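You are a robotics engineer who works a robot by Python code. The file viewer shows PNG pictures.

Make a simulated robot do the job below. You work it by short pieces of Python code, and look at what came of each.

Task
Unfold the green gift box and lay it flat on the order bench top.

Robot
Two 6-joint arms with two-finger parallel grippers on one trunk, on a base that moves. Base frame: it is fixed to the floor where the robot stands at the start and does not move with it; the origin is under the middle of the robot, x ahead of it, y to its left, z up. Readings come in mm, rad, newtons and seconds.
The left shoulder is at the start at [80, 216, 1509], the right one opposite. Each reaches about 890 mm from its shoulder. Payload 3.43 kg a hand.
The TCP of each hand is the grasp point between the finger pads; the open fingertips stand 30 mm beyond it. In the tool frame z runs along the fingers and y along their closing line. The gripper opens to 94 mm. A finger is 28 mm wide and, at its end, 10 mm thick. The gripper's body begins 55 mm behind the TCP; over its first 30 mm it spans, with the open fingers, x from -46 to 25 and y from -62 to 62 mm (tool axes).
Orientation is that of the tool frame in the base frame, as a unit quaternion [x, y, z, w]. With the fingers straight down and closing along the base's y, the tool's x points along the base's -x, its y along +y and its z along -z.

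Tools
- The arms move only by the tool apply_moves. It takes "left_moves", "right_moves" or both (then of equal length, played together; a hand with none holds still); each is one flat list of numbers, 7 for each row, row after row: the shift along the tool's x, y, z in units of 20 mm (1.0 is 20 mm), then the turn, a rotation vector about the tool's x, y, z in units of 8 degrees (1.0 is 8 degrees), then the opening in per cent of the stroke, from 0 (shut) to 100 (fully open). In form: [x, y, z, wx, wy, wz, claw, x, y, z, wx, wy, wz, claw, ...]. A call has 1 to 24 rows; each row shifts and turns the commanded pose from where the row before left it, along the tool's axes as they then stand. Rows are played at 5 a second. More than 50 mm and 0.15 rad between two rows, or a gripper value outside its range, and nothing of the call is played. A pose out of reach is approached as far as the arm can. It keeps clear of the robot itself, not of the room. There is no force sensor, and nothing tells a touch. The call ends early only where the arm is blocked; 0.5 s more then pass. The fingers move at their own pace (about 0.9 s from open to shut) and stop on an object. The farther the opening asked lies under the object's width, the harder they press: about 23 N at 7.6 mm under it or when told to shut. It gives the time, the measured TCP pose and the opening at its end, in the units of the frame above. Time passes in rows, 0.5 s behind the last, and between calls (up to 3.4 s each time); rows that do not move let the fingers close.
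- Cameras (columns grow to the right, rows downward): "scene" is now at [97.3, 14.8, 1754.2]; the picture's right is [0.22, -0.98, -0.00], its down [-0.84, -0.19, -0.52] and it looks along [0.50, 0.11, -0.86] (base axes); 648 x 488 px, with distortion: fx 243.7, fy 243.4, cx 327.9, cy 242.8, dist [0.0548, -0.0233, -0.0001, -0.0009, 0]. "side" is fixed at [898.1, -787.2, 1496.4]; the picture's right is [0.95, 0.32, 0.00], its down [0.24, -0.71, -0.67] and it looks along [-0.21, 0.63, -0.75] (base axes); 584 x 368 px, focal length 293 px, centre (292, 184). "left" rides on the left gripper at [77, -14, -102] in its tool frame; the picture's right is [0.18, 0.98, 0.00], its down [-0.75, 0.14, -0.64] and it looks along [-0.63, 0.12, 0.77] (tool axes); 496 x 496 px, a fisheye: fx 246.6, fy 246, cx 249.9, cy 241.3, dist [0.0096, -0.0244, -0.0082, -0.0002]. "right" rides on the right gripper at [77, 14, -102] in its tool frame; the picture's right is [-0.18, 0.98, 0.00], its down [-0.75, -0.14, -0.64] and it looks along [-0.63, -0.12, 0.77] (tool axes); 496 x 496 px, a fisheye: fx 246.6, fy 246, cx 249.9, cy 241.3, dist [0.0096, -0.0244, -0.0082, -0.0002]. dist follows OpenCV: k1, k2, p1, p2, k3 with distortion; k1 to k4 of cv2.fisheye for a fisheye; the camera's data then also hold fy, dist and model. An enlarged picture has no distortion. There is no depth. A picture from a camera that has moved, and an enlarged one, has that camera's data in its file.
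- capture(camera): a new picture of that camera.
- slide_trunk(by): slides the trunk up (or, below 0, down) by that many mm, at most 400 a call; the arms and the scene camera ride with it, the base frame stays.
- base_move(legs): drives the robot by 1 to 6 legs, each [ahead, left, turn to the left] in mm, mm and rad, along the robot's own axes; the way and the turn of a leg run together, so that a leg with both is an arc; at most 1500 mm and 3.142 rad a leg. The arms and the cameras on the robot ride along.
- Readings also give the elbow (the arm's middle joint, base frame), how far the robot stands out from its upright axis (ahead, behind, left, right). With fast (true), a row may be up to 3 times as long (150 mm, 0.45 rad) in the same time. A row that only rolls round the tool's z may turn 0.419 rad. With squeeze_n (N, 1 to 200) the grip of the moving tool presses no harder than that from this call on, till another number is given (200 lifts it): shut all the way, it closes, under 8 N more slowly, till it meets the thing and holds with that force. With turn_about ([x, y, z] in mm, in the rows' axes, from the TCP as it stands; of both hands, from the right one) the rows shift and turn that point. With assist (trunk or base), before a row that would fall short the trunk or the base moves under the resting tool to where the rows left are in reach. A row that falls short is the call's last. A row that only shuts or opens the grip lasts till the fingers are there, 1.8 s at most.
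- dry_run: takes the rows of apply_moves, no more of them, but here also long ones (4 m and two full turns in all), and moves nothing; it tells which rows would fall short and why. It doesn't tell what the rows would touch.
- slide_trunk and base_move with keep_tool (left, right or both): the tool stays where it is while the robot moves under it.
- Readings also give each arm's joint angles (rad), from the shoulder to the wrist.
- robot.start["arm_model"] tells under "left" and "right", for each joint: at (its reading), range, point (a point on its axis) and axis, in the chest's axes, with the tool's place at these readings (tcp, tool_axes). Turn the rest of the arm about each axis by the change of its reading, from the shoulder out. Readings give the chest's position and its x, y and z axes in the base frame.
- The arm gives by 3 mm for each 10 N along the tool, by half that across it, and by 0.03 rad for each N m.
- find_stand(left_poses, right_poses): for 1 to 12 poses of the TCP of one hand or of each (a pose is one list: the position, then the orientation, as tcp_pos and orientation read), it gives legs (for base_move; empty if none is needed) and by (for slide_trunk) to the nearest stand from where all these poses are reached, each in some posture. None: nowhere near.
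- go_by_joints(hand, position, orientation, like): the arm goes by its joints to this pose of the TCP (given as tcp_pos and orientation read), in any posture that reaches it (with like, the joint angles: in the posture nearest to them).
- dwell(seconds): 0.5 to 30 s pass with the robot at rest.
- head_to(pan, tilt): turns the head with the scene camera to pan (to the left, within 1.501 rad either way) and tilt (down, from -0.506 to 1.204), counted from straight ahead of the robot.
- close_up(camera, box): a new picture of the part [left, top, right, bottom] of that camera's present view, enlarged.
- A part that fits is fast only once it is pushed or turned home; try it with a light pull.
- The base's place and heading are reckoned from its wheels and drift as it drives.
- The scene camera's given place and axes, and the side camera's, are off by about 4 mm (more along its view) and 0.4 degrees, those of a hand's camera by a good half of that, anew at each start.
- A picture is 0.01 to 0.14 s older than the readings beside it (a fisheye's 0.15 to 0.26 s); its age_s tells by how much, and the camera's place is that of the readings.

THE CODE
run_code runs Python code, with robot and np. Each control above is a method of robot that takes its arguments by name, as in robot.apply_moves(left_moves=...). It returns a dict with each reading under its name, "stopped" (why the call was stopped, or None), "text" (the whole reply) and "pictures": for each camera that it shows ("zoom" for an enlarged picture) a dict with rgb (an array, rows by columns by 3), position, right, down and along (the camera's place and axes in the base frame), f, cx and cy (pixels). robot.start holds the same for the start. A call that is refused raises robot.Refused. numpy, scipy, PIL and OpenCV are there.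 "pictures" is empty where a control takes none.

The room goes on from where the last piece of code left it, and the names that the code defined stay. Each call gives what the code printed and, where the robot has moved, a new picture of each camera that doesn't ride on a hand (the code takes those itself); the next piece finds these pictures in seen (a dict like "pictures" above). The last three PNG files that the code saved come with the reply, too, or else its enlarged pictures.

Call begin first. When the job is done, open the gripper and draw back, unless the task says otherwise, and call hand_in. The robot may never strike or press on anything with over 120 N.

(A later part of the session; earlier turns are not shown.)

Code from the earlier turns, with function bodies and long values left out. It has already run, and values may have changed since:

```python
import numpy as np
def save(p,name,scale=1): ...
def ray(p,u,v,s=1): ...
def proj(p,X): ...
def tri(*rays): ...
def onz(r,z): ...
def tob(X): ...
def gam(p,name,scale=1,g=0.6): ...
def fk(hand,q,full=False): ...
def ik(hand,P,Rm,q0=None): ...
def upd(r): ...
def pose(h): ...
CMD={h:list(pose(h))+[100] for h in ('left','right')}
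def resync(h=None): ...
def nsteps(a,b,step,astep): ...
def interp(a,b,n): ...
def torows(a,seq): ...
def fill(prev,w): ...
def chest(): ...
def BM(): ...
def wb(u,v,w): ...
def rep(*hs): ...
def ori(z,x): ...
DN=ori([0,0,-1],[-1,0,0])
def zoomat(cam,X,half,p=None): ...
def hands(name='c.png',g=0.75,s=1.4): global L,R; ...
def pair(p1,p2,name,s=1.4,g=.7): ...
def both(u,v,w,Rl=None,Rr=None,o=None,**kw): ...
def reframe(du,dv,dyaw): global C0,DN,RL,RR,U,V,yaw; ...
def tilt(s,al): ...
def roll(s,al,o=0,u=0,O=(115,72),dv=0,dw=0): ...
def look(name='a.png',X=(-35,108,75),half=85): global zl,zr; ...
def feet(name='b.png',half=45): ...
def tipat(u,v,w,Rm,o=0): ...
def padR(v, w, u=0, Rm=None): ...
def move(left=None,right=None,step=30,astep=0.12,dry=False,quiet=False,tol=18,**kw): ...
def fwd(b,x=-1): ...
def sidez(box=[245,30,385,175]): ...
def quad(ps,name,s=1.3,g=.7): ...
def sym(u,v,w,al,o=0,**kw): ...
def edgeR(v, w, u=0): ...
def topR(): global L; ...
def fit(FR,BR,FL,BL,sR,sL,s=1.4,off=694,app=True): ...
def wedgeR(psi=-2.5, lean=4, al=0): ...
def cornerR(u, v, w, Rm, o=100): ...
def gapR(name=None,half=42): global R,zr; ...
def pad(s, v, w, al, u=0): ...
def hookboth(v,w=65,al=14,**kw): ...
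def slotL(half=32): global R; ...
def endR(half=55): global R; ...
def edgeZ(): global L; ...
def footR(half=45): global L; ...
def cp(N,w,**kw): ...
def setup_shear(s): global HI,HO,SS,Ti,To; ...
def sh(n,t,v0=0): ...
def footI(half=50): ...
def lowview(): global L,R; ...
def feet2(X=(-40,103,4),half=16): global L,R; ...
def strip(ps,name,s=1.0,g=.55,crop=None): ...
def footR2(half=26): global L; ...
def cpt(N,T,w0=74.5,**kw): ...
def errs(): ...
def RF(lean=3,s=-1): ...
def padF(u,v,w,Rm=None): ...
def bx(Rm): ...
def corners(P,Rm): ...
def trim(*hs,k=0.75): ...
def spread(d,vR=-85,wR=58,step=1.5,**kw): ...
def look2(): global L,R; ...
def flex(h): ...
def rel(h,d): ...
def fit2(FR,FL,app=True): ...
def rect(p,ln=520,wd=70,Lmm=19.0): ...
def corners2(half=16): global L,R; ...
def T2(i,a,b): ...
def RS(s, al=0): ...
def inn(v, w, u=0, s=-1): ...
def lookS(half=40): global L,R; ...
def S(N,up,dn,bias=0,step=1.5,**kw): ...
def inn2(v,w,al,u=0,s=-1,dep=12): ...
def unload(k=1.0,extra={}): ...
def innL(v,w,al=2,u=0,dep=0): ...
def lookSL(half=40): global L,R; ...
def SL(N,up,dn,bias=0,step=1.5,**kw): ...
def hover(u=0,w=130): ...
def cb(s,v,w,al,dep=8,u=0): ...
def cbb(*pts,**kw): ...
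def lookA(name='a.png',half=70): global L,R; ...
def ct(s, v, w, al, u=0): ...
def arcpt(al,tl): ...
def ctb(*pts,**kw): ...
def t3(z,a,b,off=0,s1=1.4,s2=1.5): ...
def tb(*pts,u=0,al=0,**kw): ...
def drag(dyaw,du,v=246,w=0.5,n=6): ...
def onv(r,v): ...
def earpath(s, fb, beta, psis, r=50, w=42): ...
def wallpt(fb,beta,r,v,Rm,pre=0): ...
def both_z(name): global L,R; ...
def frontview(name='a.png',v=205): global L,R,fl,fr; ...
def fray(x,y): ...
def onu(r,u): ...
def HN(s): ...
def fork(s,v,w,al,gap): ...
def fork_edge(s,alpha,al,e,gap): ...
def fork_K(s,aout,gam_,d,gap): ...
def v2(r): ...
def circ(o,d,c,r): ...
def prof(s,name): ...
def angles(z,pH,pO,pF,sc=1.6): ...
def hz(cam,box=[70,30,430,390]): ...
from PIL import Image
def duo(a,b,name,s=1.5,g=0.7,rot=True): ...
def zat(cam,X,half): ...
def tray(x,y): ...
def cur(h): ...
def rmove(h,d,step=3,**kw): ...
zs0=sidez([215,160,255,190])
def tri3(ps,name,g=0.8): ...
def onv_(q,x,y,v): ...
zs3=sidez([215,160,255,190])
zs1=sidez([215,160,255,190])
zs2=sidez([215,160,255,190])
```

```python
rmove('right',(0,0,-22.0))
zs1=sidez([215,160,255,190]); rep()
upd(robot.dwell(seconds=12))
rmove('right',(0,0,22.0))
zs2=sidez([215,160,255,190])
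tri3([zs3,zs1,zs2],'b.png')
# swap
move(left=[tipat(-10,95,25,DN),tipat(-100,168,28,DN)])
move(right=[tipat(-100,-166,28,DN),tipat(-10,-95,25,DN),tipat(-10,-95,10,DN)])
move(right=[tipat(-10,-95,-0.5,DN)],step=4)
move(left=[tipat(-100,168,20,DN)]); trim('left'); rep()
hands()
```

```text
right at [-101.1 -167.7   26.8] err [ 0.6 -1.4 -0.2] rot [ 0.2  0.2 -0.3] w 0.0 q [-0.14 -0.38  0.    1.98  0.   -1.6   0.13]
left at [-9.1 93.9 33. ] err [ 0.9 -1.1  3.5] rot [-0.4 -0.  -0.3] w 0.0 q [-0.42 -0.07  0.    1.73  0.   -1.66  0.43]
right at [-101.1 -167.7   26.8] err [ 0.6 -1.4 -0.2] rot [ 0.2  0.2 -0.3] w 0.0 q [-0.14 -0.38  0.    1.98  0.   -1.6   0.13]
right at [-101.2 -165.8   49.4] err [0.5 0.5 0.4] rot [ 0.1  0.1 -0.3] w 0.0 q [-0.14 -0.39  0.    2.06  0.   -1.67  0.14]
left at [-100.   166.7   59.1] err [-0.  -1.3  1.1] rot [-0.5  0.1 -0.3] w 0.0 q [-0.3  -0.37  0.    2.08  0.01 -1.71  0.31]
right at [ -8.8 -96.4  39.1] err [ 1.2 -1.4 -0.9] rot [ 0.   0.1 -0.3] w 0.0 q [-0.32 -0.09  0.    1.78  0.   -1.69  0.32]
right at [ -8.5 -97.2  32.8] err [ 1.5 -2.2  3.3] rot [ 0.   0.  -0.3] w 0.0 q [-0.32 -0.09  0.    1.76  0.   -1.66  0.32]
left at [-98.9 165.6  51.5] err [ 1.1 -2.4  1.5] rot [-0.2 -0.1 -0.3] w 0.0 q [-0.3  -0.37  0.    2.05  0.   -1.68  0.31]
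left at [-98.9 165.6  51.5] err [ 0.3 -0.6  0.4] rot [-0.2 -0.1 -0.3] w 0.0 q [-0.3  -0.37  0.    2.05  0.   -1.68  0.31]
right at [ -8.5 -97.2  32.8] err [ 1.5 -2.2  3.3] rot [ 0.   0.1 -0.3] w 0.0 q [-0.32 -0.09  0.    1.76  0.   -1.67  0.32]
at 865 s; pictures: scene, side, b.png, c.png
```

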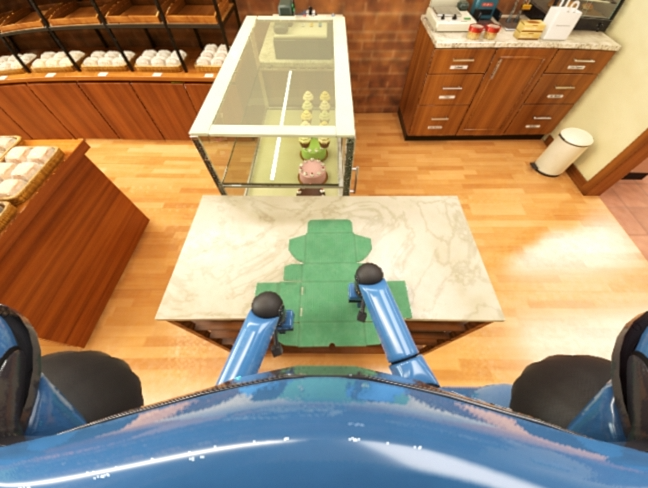

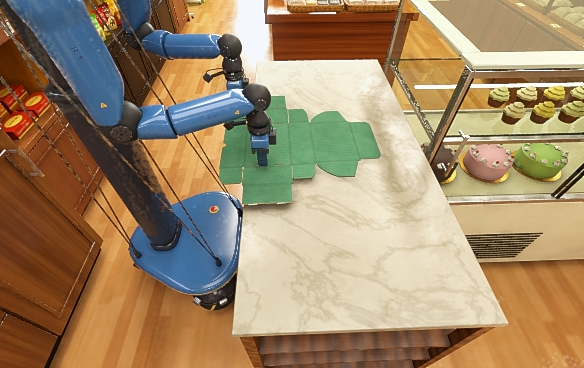

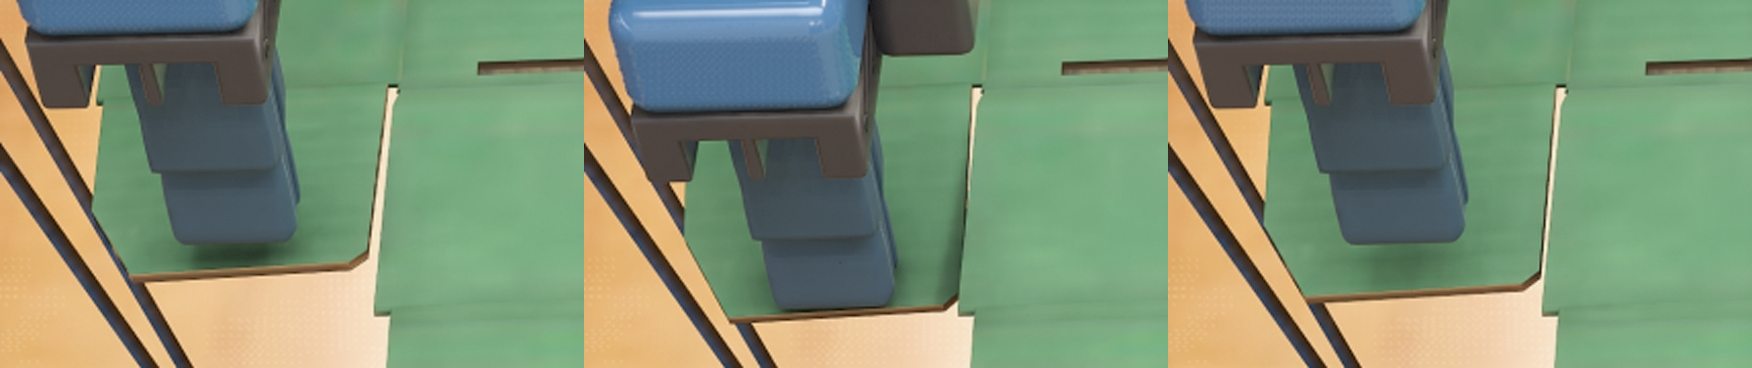

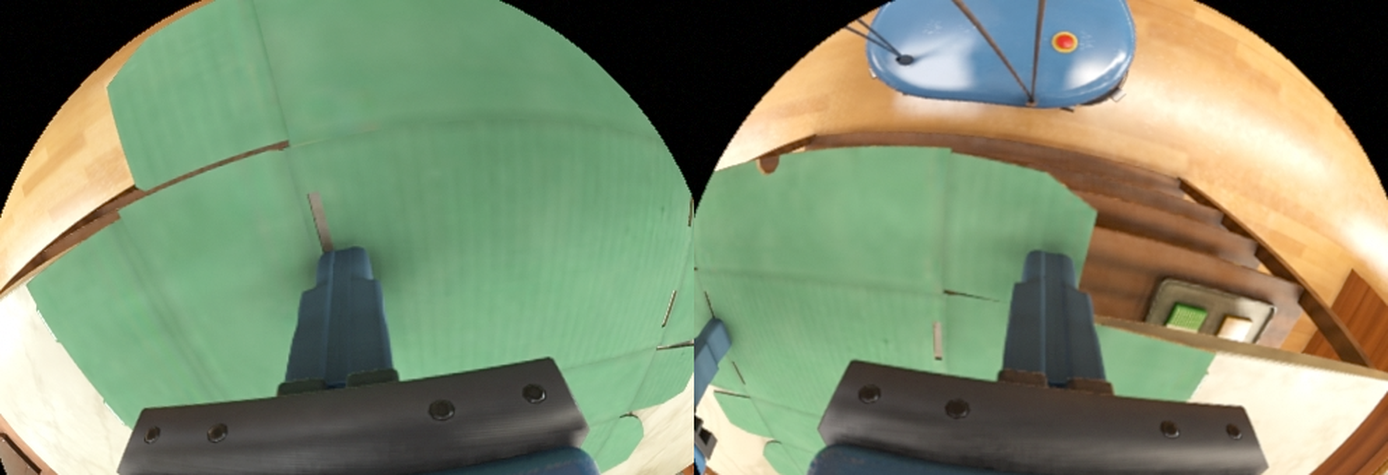

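```python
z0=zoomat('left',wb(-100,160,5),60)
rmove('left',(0,0,-22.8)); rep()
upd(robot.dwell(seconds=12))
rmove('left',(0,0,22.8))
z1=zoomat('left',wb(-100,160,5),60)
duo(z0,z1,'a.png',rot=False)
```

```text
left at [-98.1 165.4  28.2] err [ 1.1 -0.8 -0.1] rot [-0.5 -0.  -0.4] w 0.0 q [-0.3  -0.37  0.    1.98  0.   -1.61  0.3 ]
left at [-98.1 165.4  28.2] err [ 1.1 -0.8 -0.1] rot [-0.5 -0.  -0.4] w 0.0 q [-0.3  -0.37  0.    1.98  0.   -1.61  0.3 ]
right at [ -8.5 -97.2  32.8] err [ 1.5 -2.2  3.3] rot [ 0.   0.1 -0.3] w 0.0 q [-0.32 -0.09  0.    1.76  0.   -1.67  0.32]
left at [-97.9 168.5  51.9] err [1.3 2.2 0.8] rot [-0.5  0.1 -0.4] w 0.0 q [-0.3  -0.37  0.    2.05  0.01 -1.68  0.3 ]
at 881 s; pictures: scene, side, a.png
```

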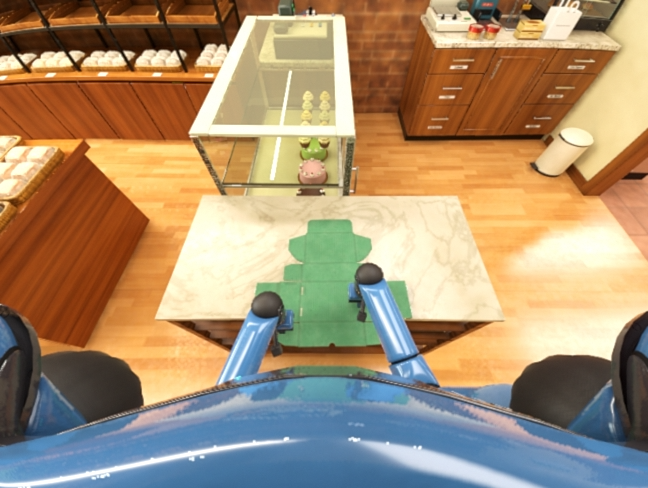

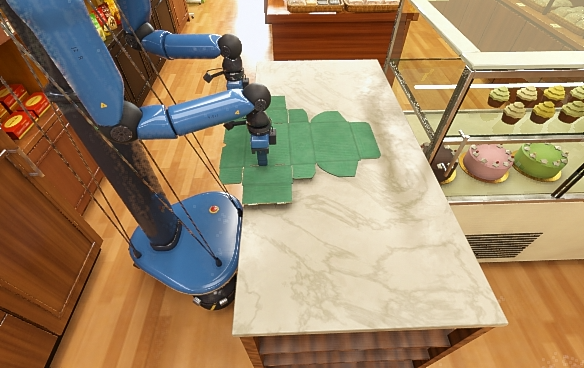

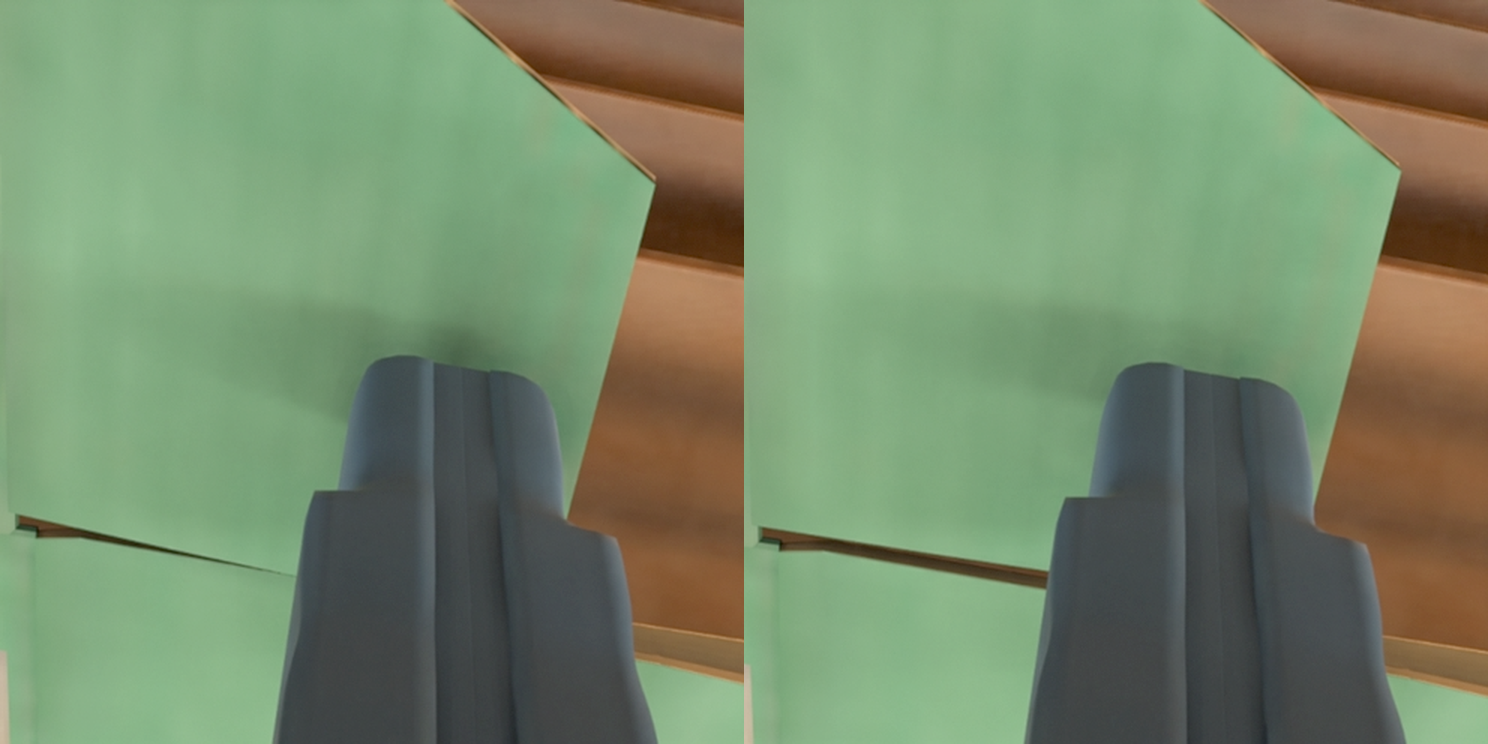

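```python
move(left=[tipat(-98,168,28,DN),tipat(-35,155,25,DN),tipat(-35,155,10,DN)])
move(left=[tipat(-35,155,1.0,DN)],step=4)
move(right=[tipat(-10,-95,25,DN),tipat(-35,-155,25,DN),tipat(-35,-155,10,DN)])
move(right=[tipat(-35,-155,0.5,DN)],step=4)
za=sidez([215,160,255,190])
move(left=[tipat(-10,155,1.0,DN)],right=[tipat(-10,-155,0.5,DN)],step=3)
zb=sidez([215,160,255,190]); tri3([za,zb],'b.png')
hands()
```

```text
left at [-33.4 156.7  39.7] err [ 1.6  1.7 -0.3] rot [-0.2  0.2 -0.3] w 0.0 q [-0.26 -0.19  0.    1.87  0.01 -1.69  0.27]
left at [-33.2 156.   32.7] err [1.8 1.  1.7] rot [-0.2  0.  -0.3] w 0.0 q [-0.26 -0.19  0.    1.85  0.   -1.66  0.27]
right at [ -34.4 -155.7   39.9] err [ 0.6 -0.7 -0.1] rot [ 0.1  0.1 -0.3] w 0.0 q [-0.15 -0.2   0.    1.88  0.   -1.68  0.14]
right at [ -35.  -156.9   33.8] err [ 0.  -1.9  3.3] rot [ 0.   0.1 -0.3] w 0.0 q [-0.15 -0.2   0.    1.86  0.   -1.66  0.14]
left at [ -9.9 155.5  33.8] err [0.1 0.5 2.8] rot [-0.3  0.1 -0.4] w 0.0 q [-0.24 -0.12  0.    1.78  0.   -1.67  0.25]
right at [ -11.  -155.7   32. ] err [-1.  -0.7  1.5] rot [ 0.2  0.2 -0.3] w 0.0 q [-0.14 -0.13  0.    1.79  0.   -1.67  0.13]
at 888 s; pictures: scene, side, b.png, c.png
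```

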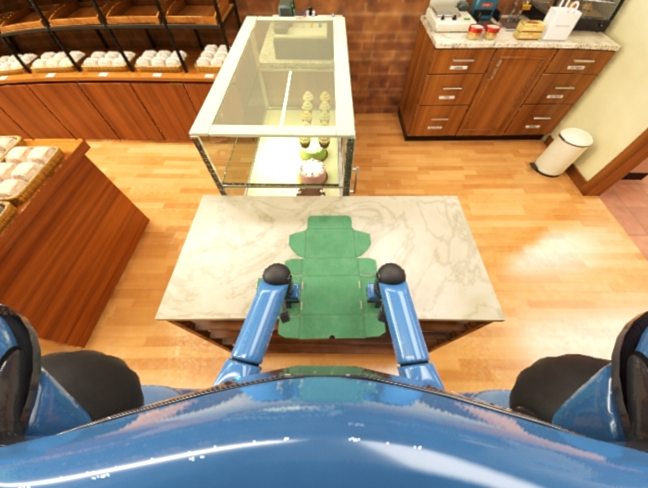

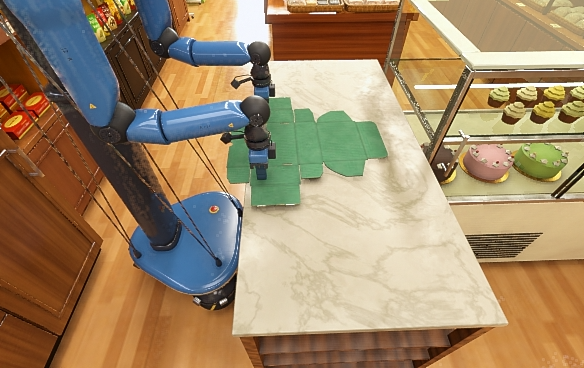

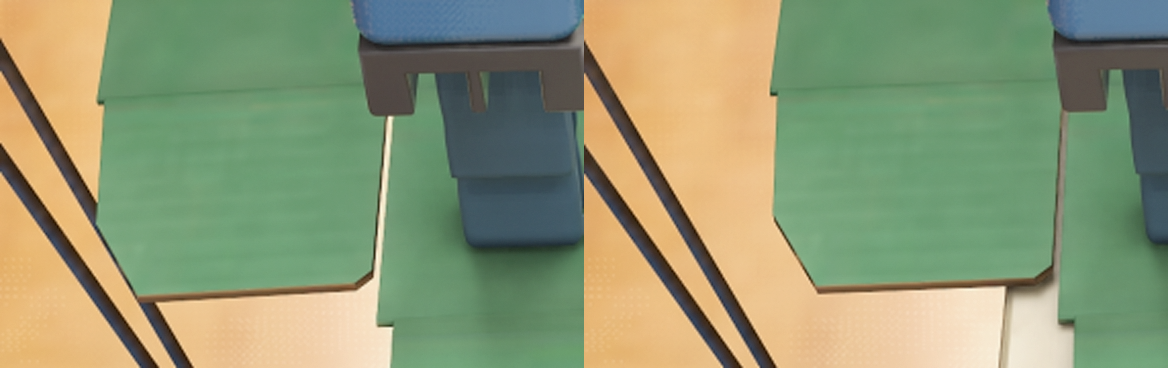

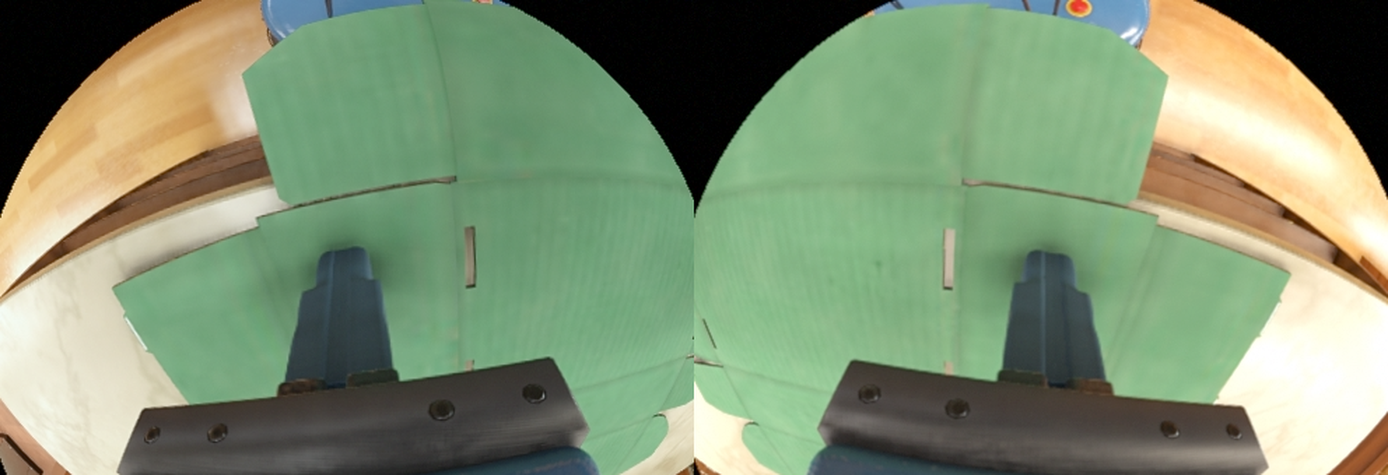

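```python
move(left=[tipat(72,155,1.0,DN)],right=[tipat(72,-155,0.5,DN)],step=4)
p=sidez([235,80,405,215]); gam(p,'b.png',2,0.8)
hands()
```

```text
left at [ 71.6 155.1  33.4] err [-0.4  0.1  2.4] rot [-0.4 -0.  -0.4] w 0.0 q [-0.19  0.1   0.    1.54  0.   -1.64  0.2 ]
right at [  71.8 -157.2   32.4] err [-0.2 -2.2  1.9] rot [ 0.   0.1 -0.3] w 0.0 q [-0.11  0.1   0.    1.54  0.   -1.64  0.1 ]
at 892 s; pictures: scene, side, b.png, c.png
```

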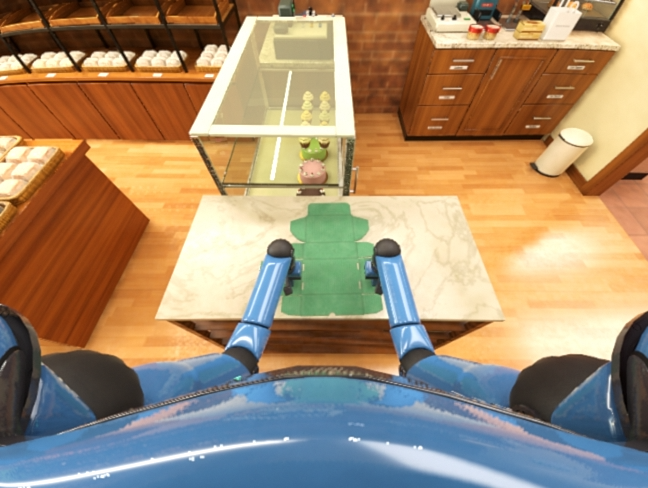

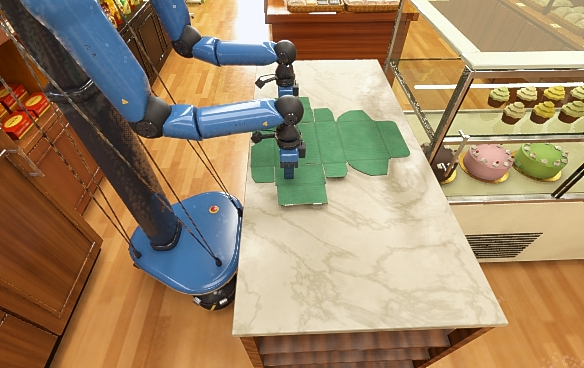

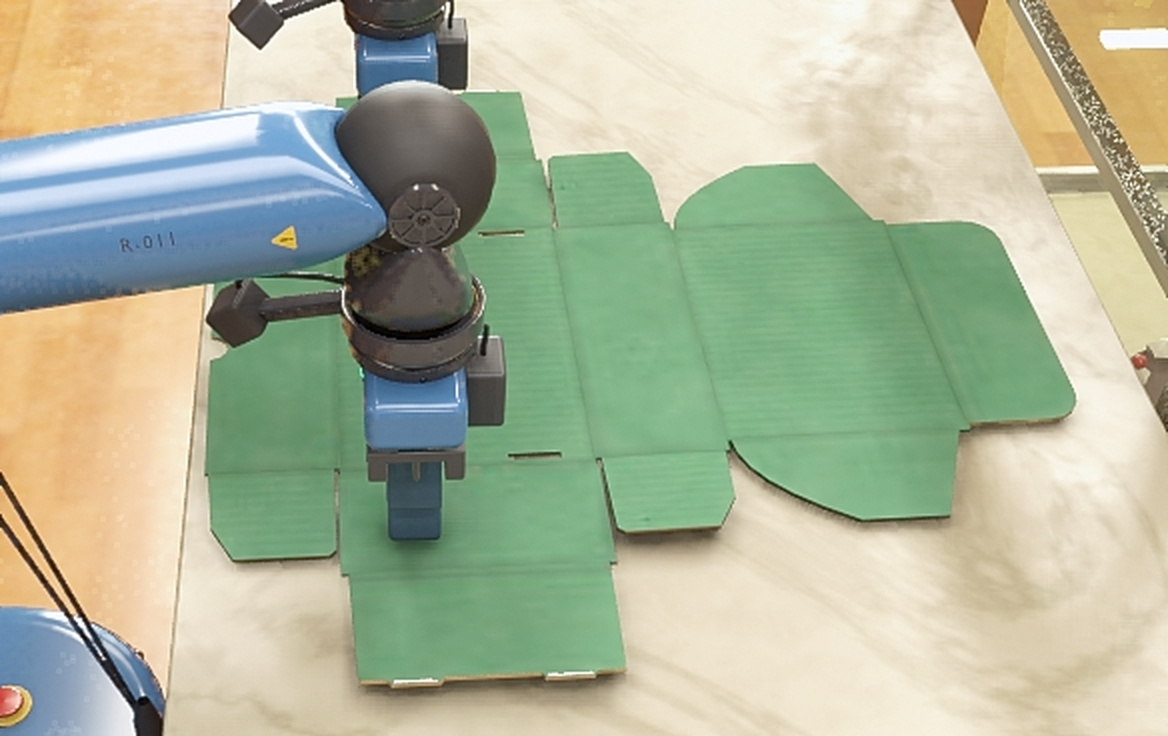

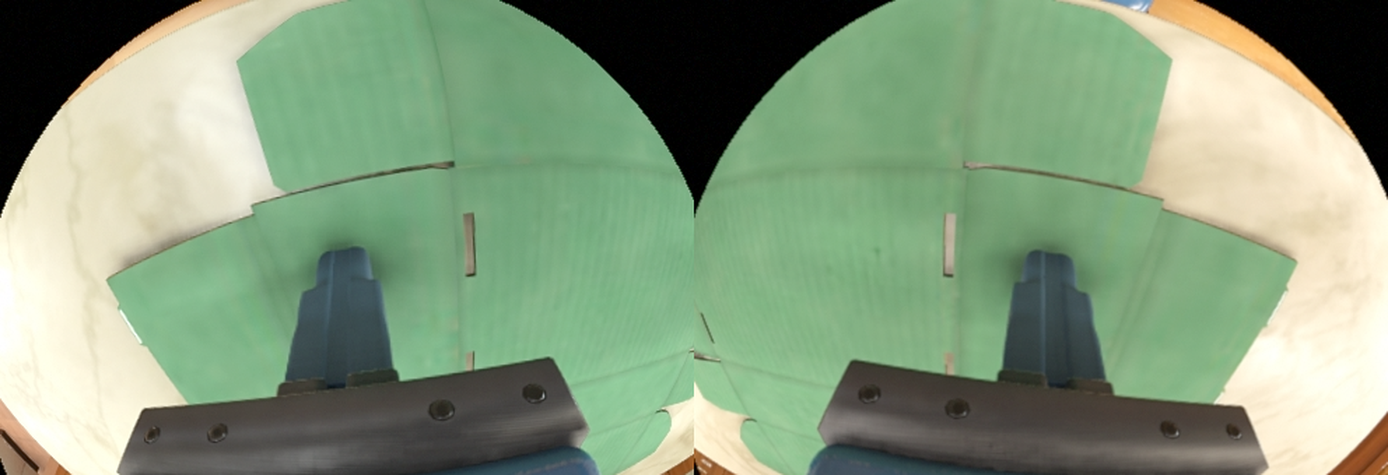

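```python
move(left=[tipat(100,155,1.0,DN)],right=[tipat(87,-155,0.5,DN)],step=3)
move(left=[tipat(100,155,30,DN)],right=[tipat(87,-155,30,DN)],step=8)
move(left=[(wb(25,205,110),DN,100)],right=[(wb(25,-205,110),DN,100)])
tl=zoomat('left',wb(15,170,5),95); tr=zoomat('right',wb(15,-170,5),95)
duo(tl,tr,'a.png',rot=False)
p=sidez([235,80,405,215]); gam(p,'b.png',2,0.8)
```

```text
left at [100.  155.5  32.5] err [0.  0.5 1.5] rot [-0.4 -0.  -0.4] w 0.0 q [-0.18  0.18  0.    1.44  0.   -1.62  0.18]
right at [  87.  -157.    32.7] err [ 0.  -2.   2.2] rot [ 0.1  0.1 -0.5] w 0.0 q [-0.11  0.14  0.    1.49  0.   -1.64  0.1 ]
left at [100.5 155.5  59.4] err [ 0.5  0.5 -0.6] rot [-0.3  0.1 -0.4] w 0.0 q [-0.18  0.17  0.    1.54  0.01 -1.71  0.18]
right at [  87.9 -156.1   58.6] err [ 0.9 -1.1 -1.4] rot [ 0.   0.1 -0.5] w 0.0 q [-0.11  0.14  0.    1.58  0.   -1.72  0.1 ]
left at [ 24.9 205.9 109.4] err [-0.1  0.9 -0.6] rot [-0.2  0.   0. ] w 93.4 q [-0.08 -0.03  0.    1.94  0.   -1.91  0.09]
right at [  23.9 -205.5  110. ] err [-1.1 -0.5  0. ] rot [-0.1  0.1 -0.4] w 94.0 q [ 0.02 -0.02  0.    1.93 -0.   -1.91 -0.03]
at 898 s; pictures: scene, side, a.png, b.png
```

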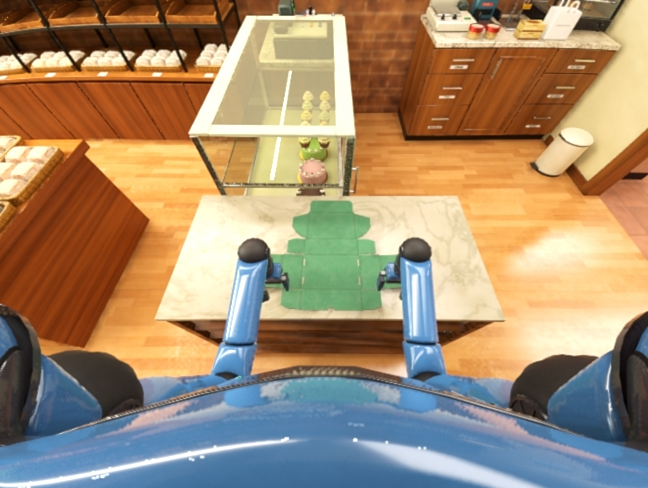

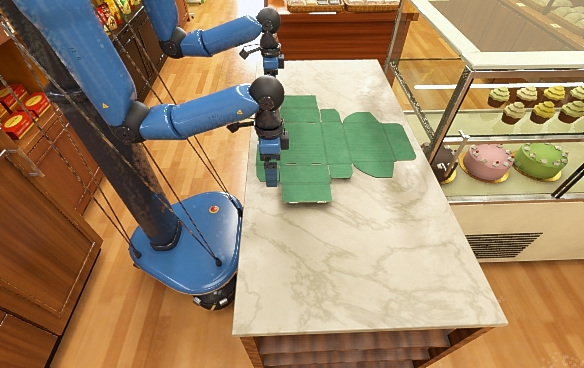

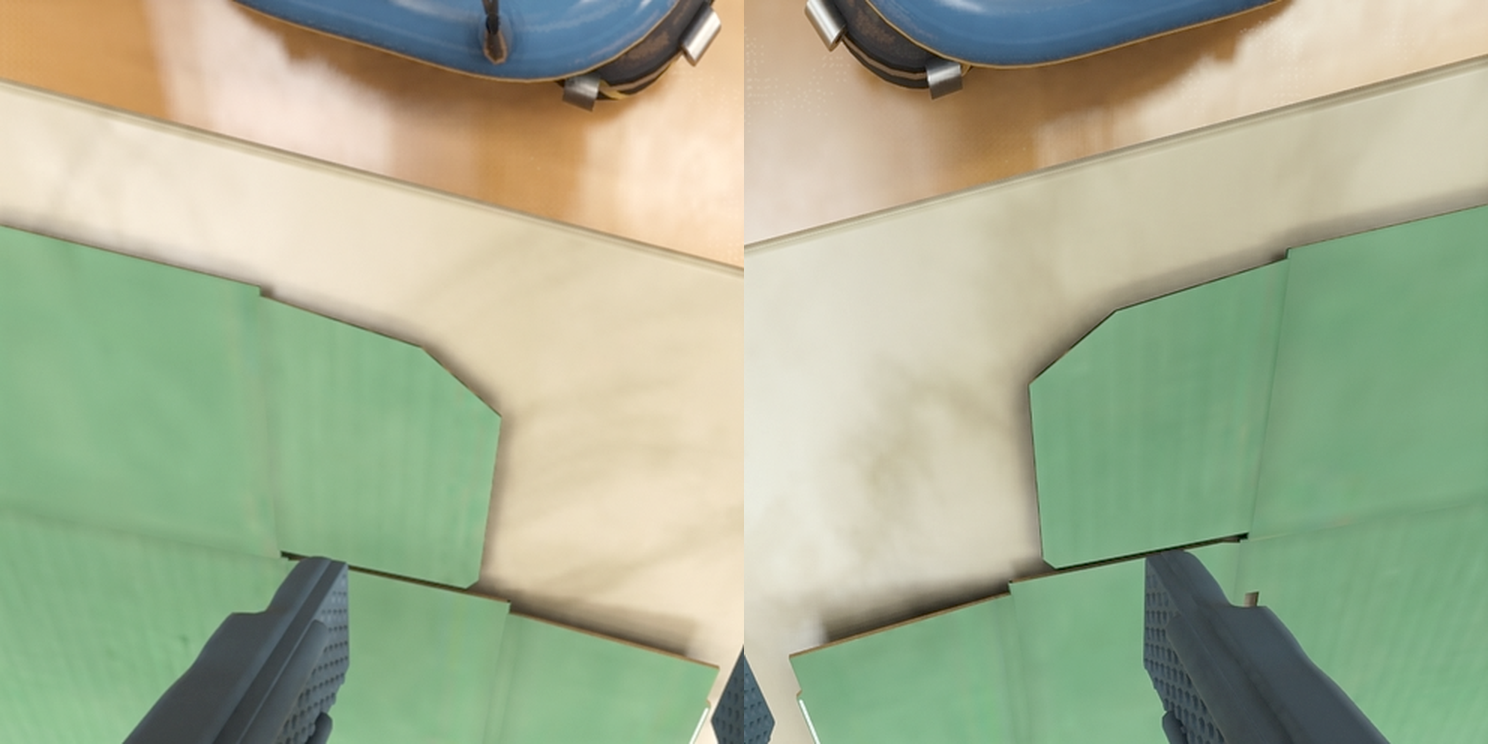

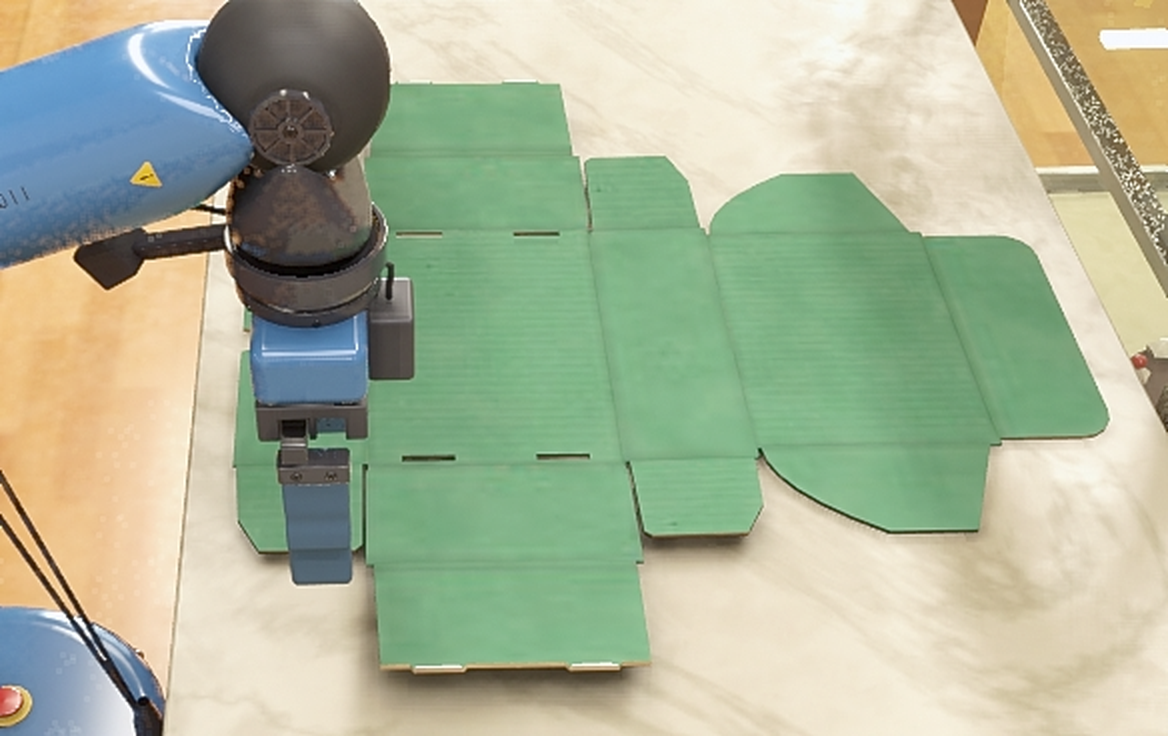

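```python
a=tob(onz(tray(511,602),848)); b=tob(onz(tray(1008,583),848)); print(a,b)
dy=np.degrees(np.arctan2(b[0]-a[0],a[1]-b[1])); c=(a+b)/2+72*np.array([np.cos(np.radians(dy)),np.sin(np.radians(dy)),0]); print(dy,c)
reframe(c[0],c[1],dy)
frontview('a.png')
p=sidez([235,80,405,215]); gam(p,'b.png',2,0.8)
```

```text
[ 47.6 199.7   8. ] [  42.1 -187.5    8. ]
-0.8138057737691741 [116.84273741   5.07737589   8.        ]
at 899 s; pictures: scene, side, a.png, b.png
```

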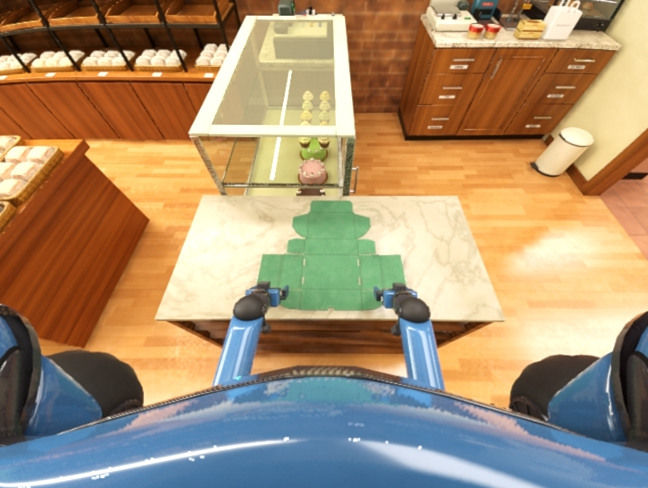

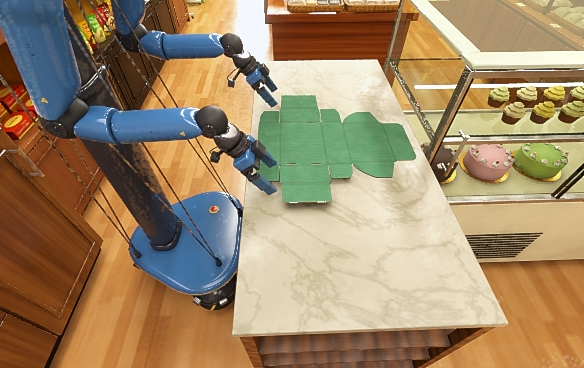

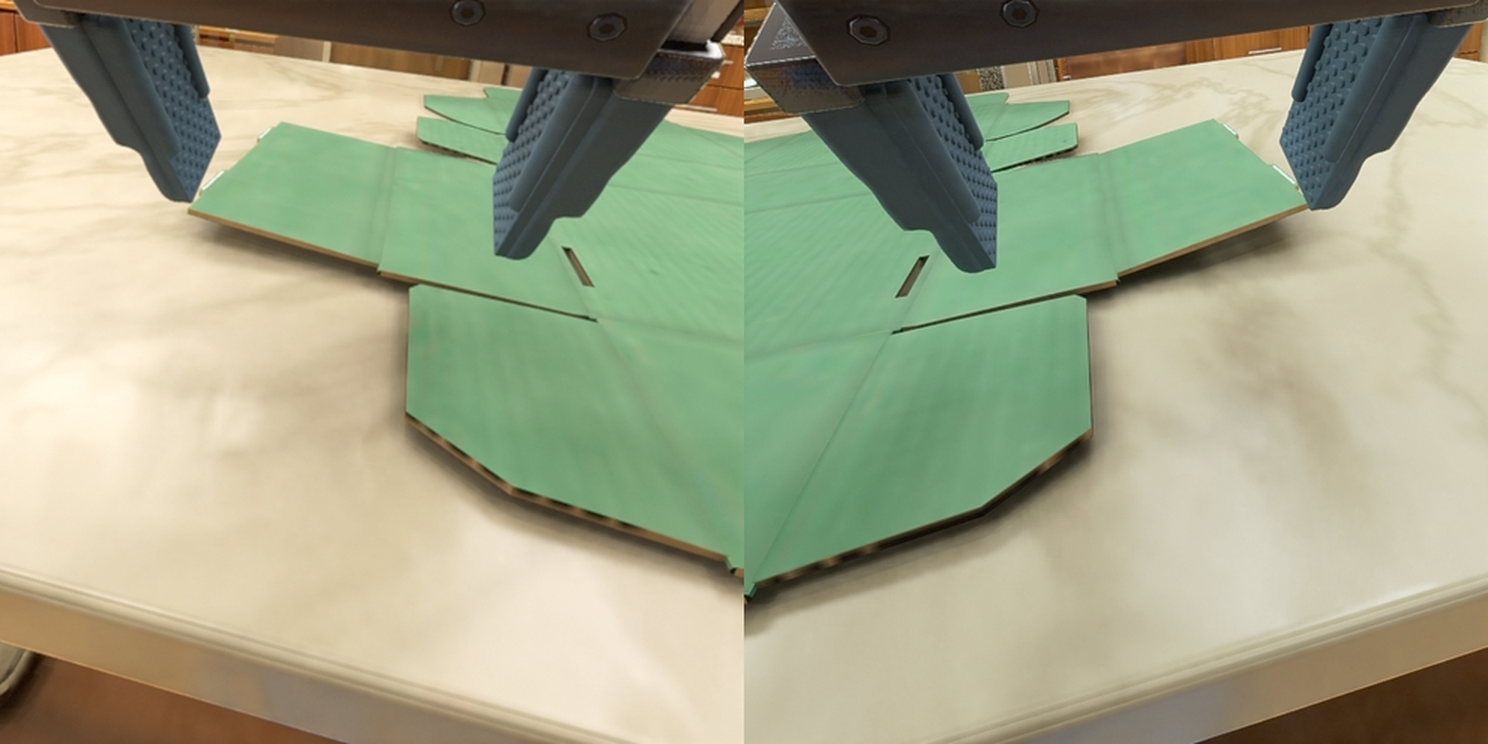

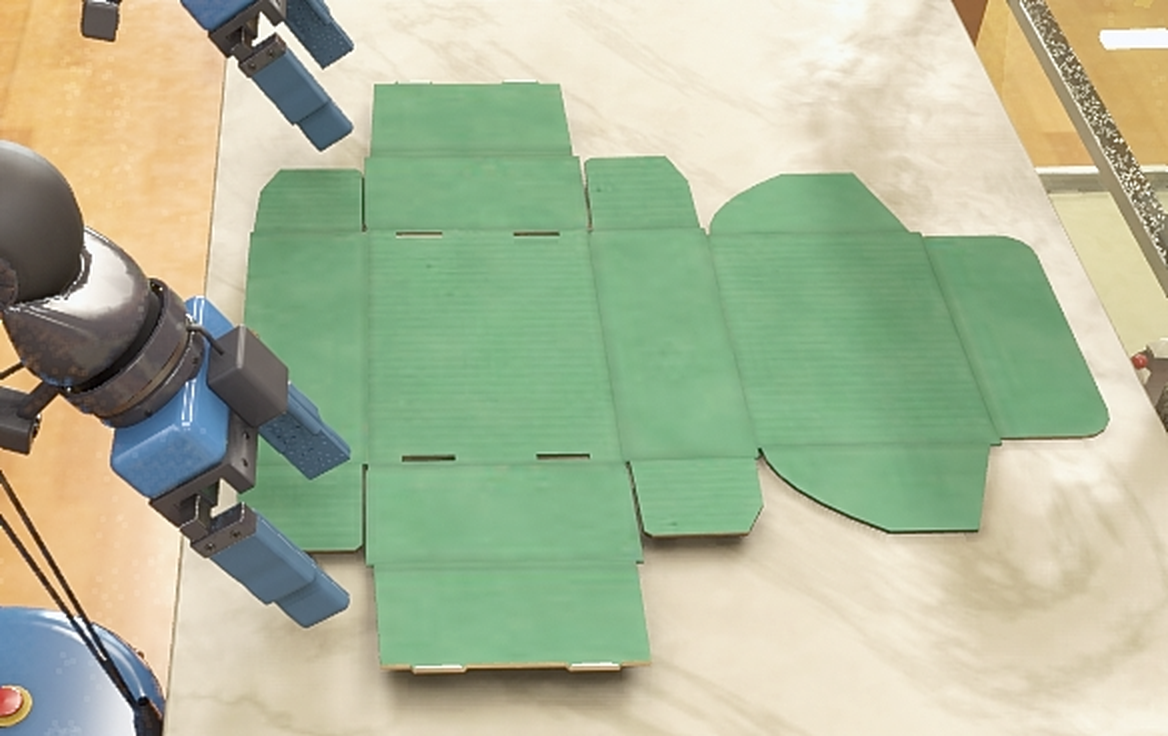

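```python
for nm,(a,b),(c,d) in [('L tip',(189,210),(718,668)),('L outer',(378,271),(511,602)),('L floor',(597,321),(281,551)),('L ear',(406,410),(501,417)),
  ('R tip',(1307,204),(790,657)),('R outer',(1117,280),(1008,583)),('R floor',(892,333),(1248,536)),('R ear',(1092,427),(1029,385))]:
    t=tri(fray(a,b),tray(c,d)); print(nm,t[1], tob(t[0]))
s0=sidez([270,160,345,215])
upd(robot.dwell(seconds=30)); upd(robot.dwell(seconds=30))
s1=sidez([270,160,345,215]); tri3([s0,s1],'b.png')
```

```text
L tip [0.4 0.4] [-64.8 272.   15.7]
L outer [0.3 0.3] [-72.6 193.2   9.2]
L floor [0.2 0.2] [-74.4 114.4   6.7]
L ear [0.1 0.1] [-130.   180.9    9.8]
R tip [0.3 0.3] [ -62.3 -274.6   18.4]
R outer [0.1 0.1] [ -70.5 -193.3    4.9]
R floor [0.5 0.5] [ -70.8 -110.3    0.4]
R ear [0.3 0.3] [-130.2 -181.     4.5]
at 959 s; pictures: scene, side, b.png
```

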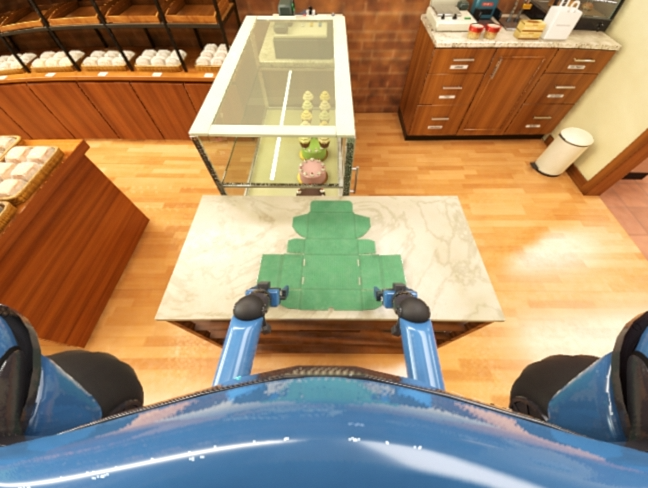

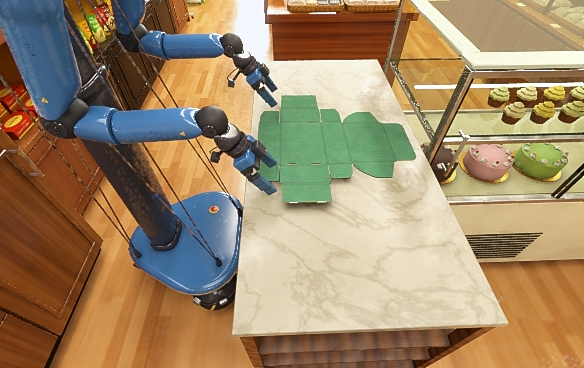

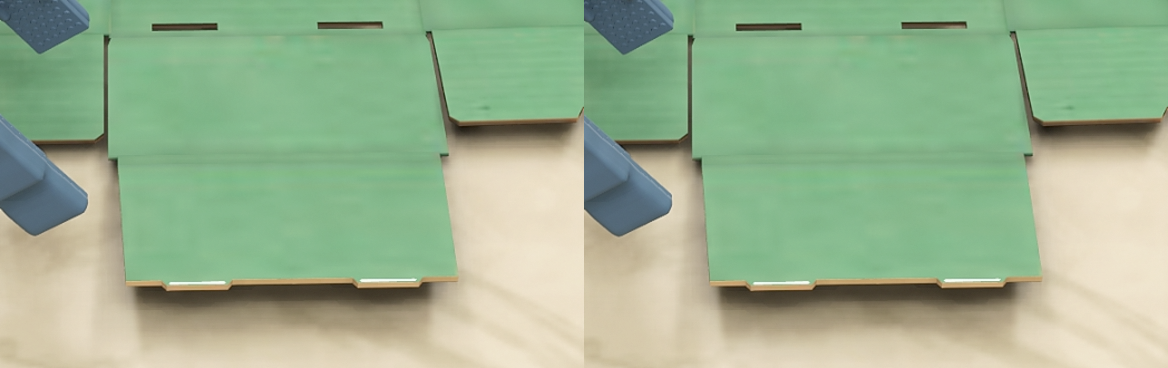

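```python
move(left=[(wb(-50,235,90),fwd(15),0),tipat(0,250,40,DN)],right=[(wb(-50,-235,90),fwd(15),0),tipat(0,-250,40,DN)])
trim('left','right')
move(left=[tipat(0,250,22,DN)],right=[tipat(0,-250,22,DN)],quiet=True)
move(left=[tipat(0,250,-1.5,DN)],right=[tipat(0,-250,-1.5,DN)],step=3)
s2=sidez([270,160,345,215])
hands()
upd(robot.dwell(seconds=30))
move(left=[tipat(0,250,35,DN)],right=[tipat(0,-250,35,DN)],step=5)
frontview('a.png')
s3=sidez([270,160,345,215]); tri3([s1,s2,s3],'b.png')
```

```text
left at [  0.8 248.9  67.4] err [ 0.8 -1.1 -2.6] rot [-0.3  0.4 -0.2] w 0.0 q [ 0.06  0.22  0.    1.5   0.   -1.73 -0.06]
right at [  -0.7 -252.2   69. ] err [-0.7 -2.2 -1. ] rot [-0.  -0.1 -0.2] w 0.0 q [ 0.11  0.21  0.    1.51  0.   -1.72 -0.1 ]
left at [  0.4 251.2  33.5] err [0.4 1.2 5. ] rot [-0.3  0.1 -0.2] w 0.0 q [ 0.06  0.22  0.    1.39  0.   -1.61 -0.06]
right at [   0.3 -250.6   32.7] err [ 0.3 -0.6  4.2] rot [ 0.1 -0.2 -0.1] w 0.0 q [ 0.1   0.22  0.    1.39  0.   -1.6  -0.1 ]
left at [  2.7 250.8  66.2] err [2.7 0.8 1.2] rot [-0.2  0.3 -0.1] w 0.0 q [ 0.06  0.22  0.    1.5   0.   -1.72 -0.06]
right at [   1.2 -250.7   66. ] err [ 1.2 -0.7  1. ] rot [-0.  -0.1 -0.1] w 0.0 q [ 0.1   0.21  0.    1.5   0.   -1.71 -0.1 ]
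at 998 s; pictures: scene, side, c.png, a.png, b.png
```

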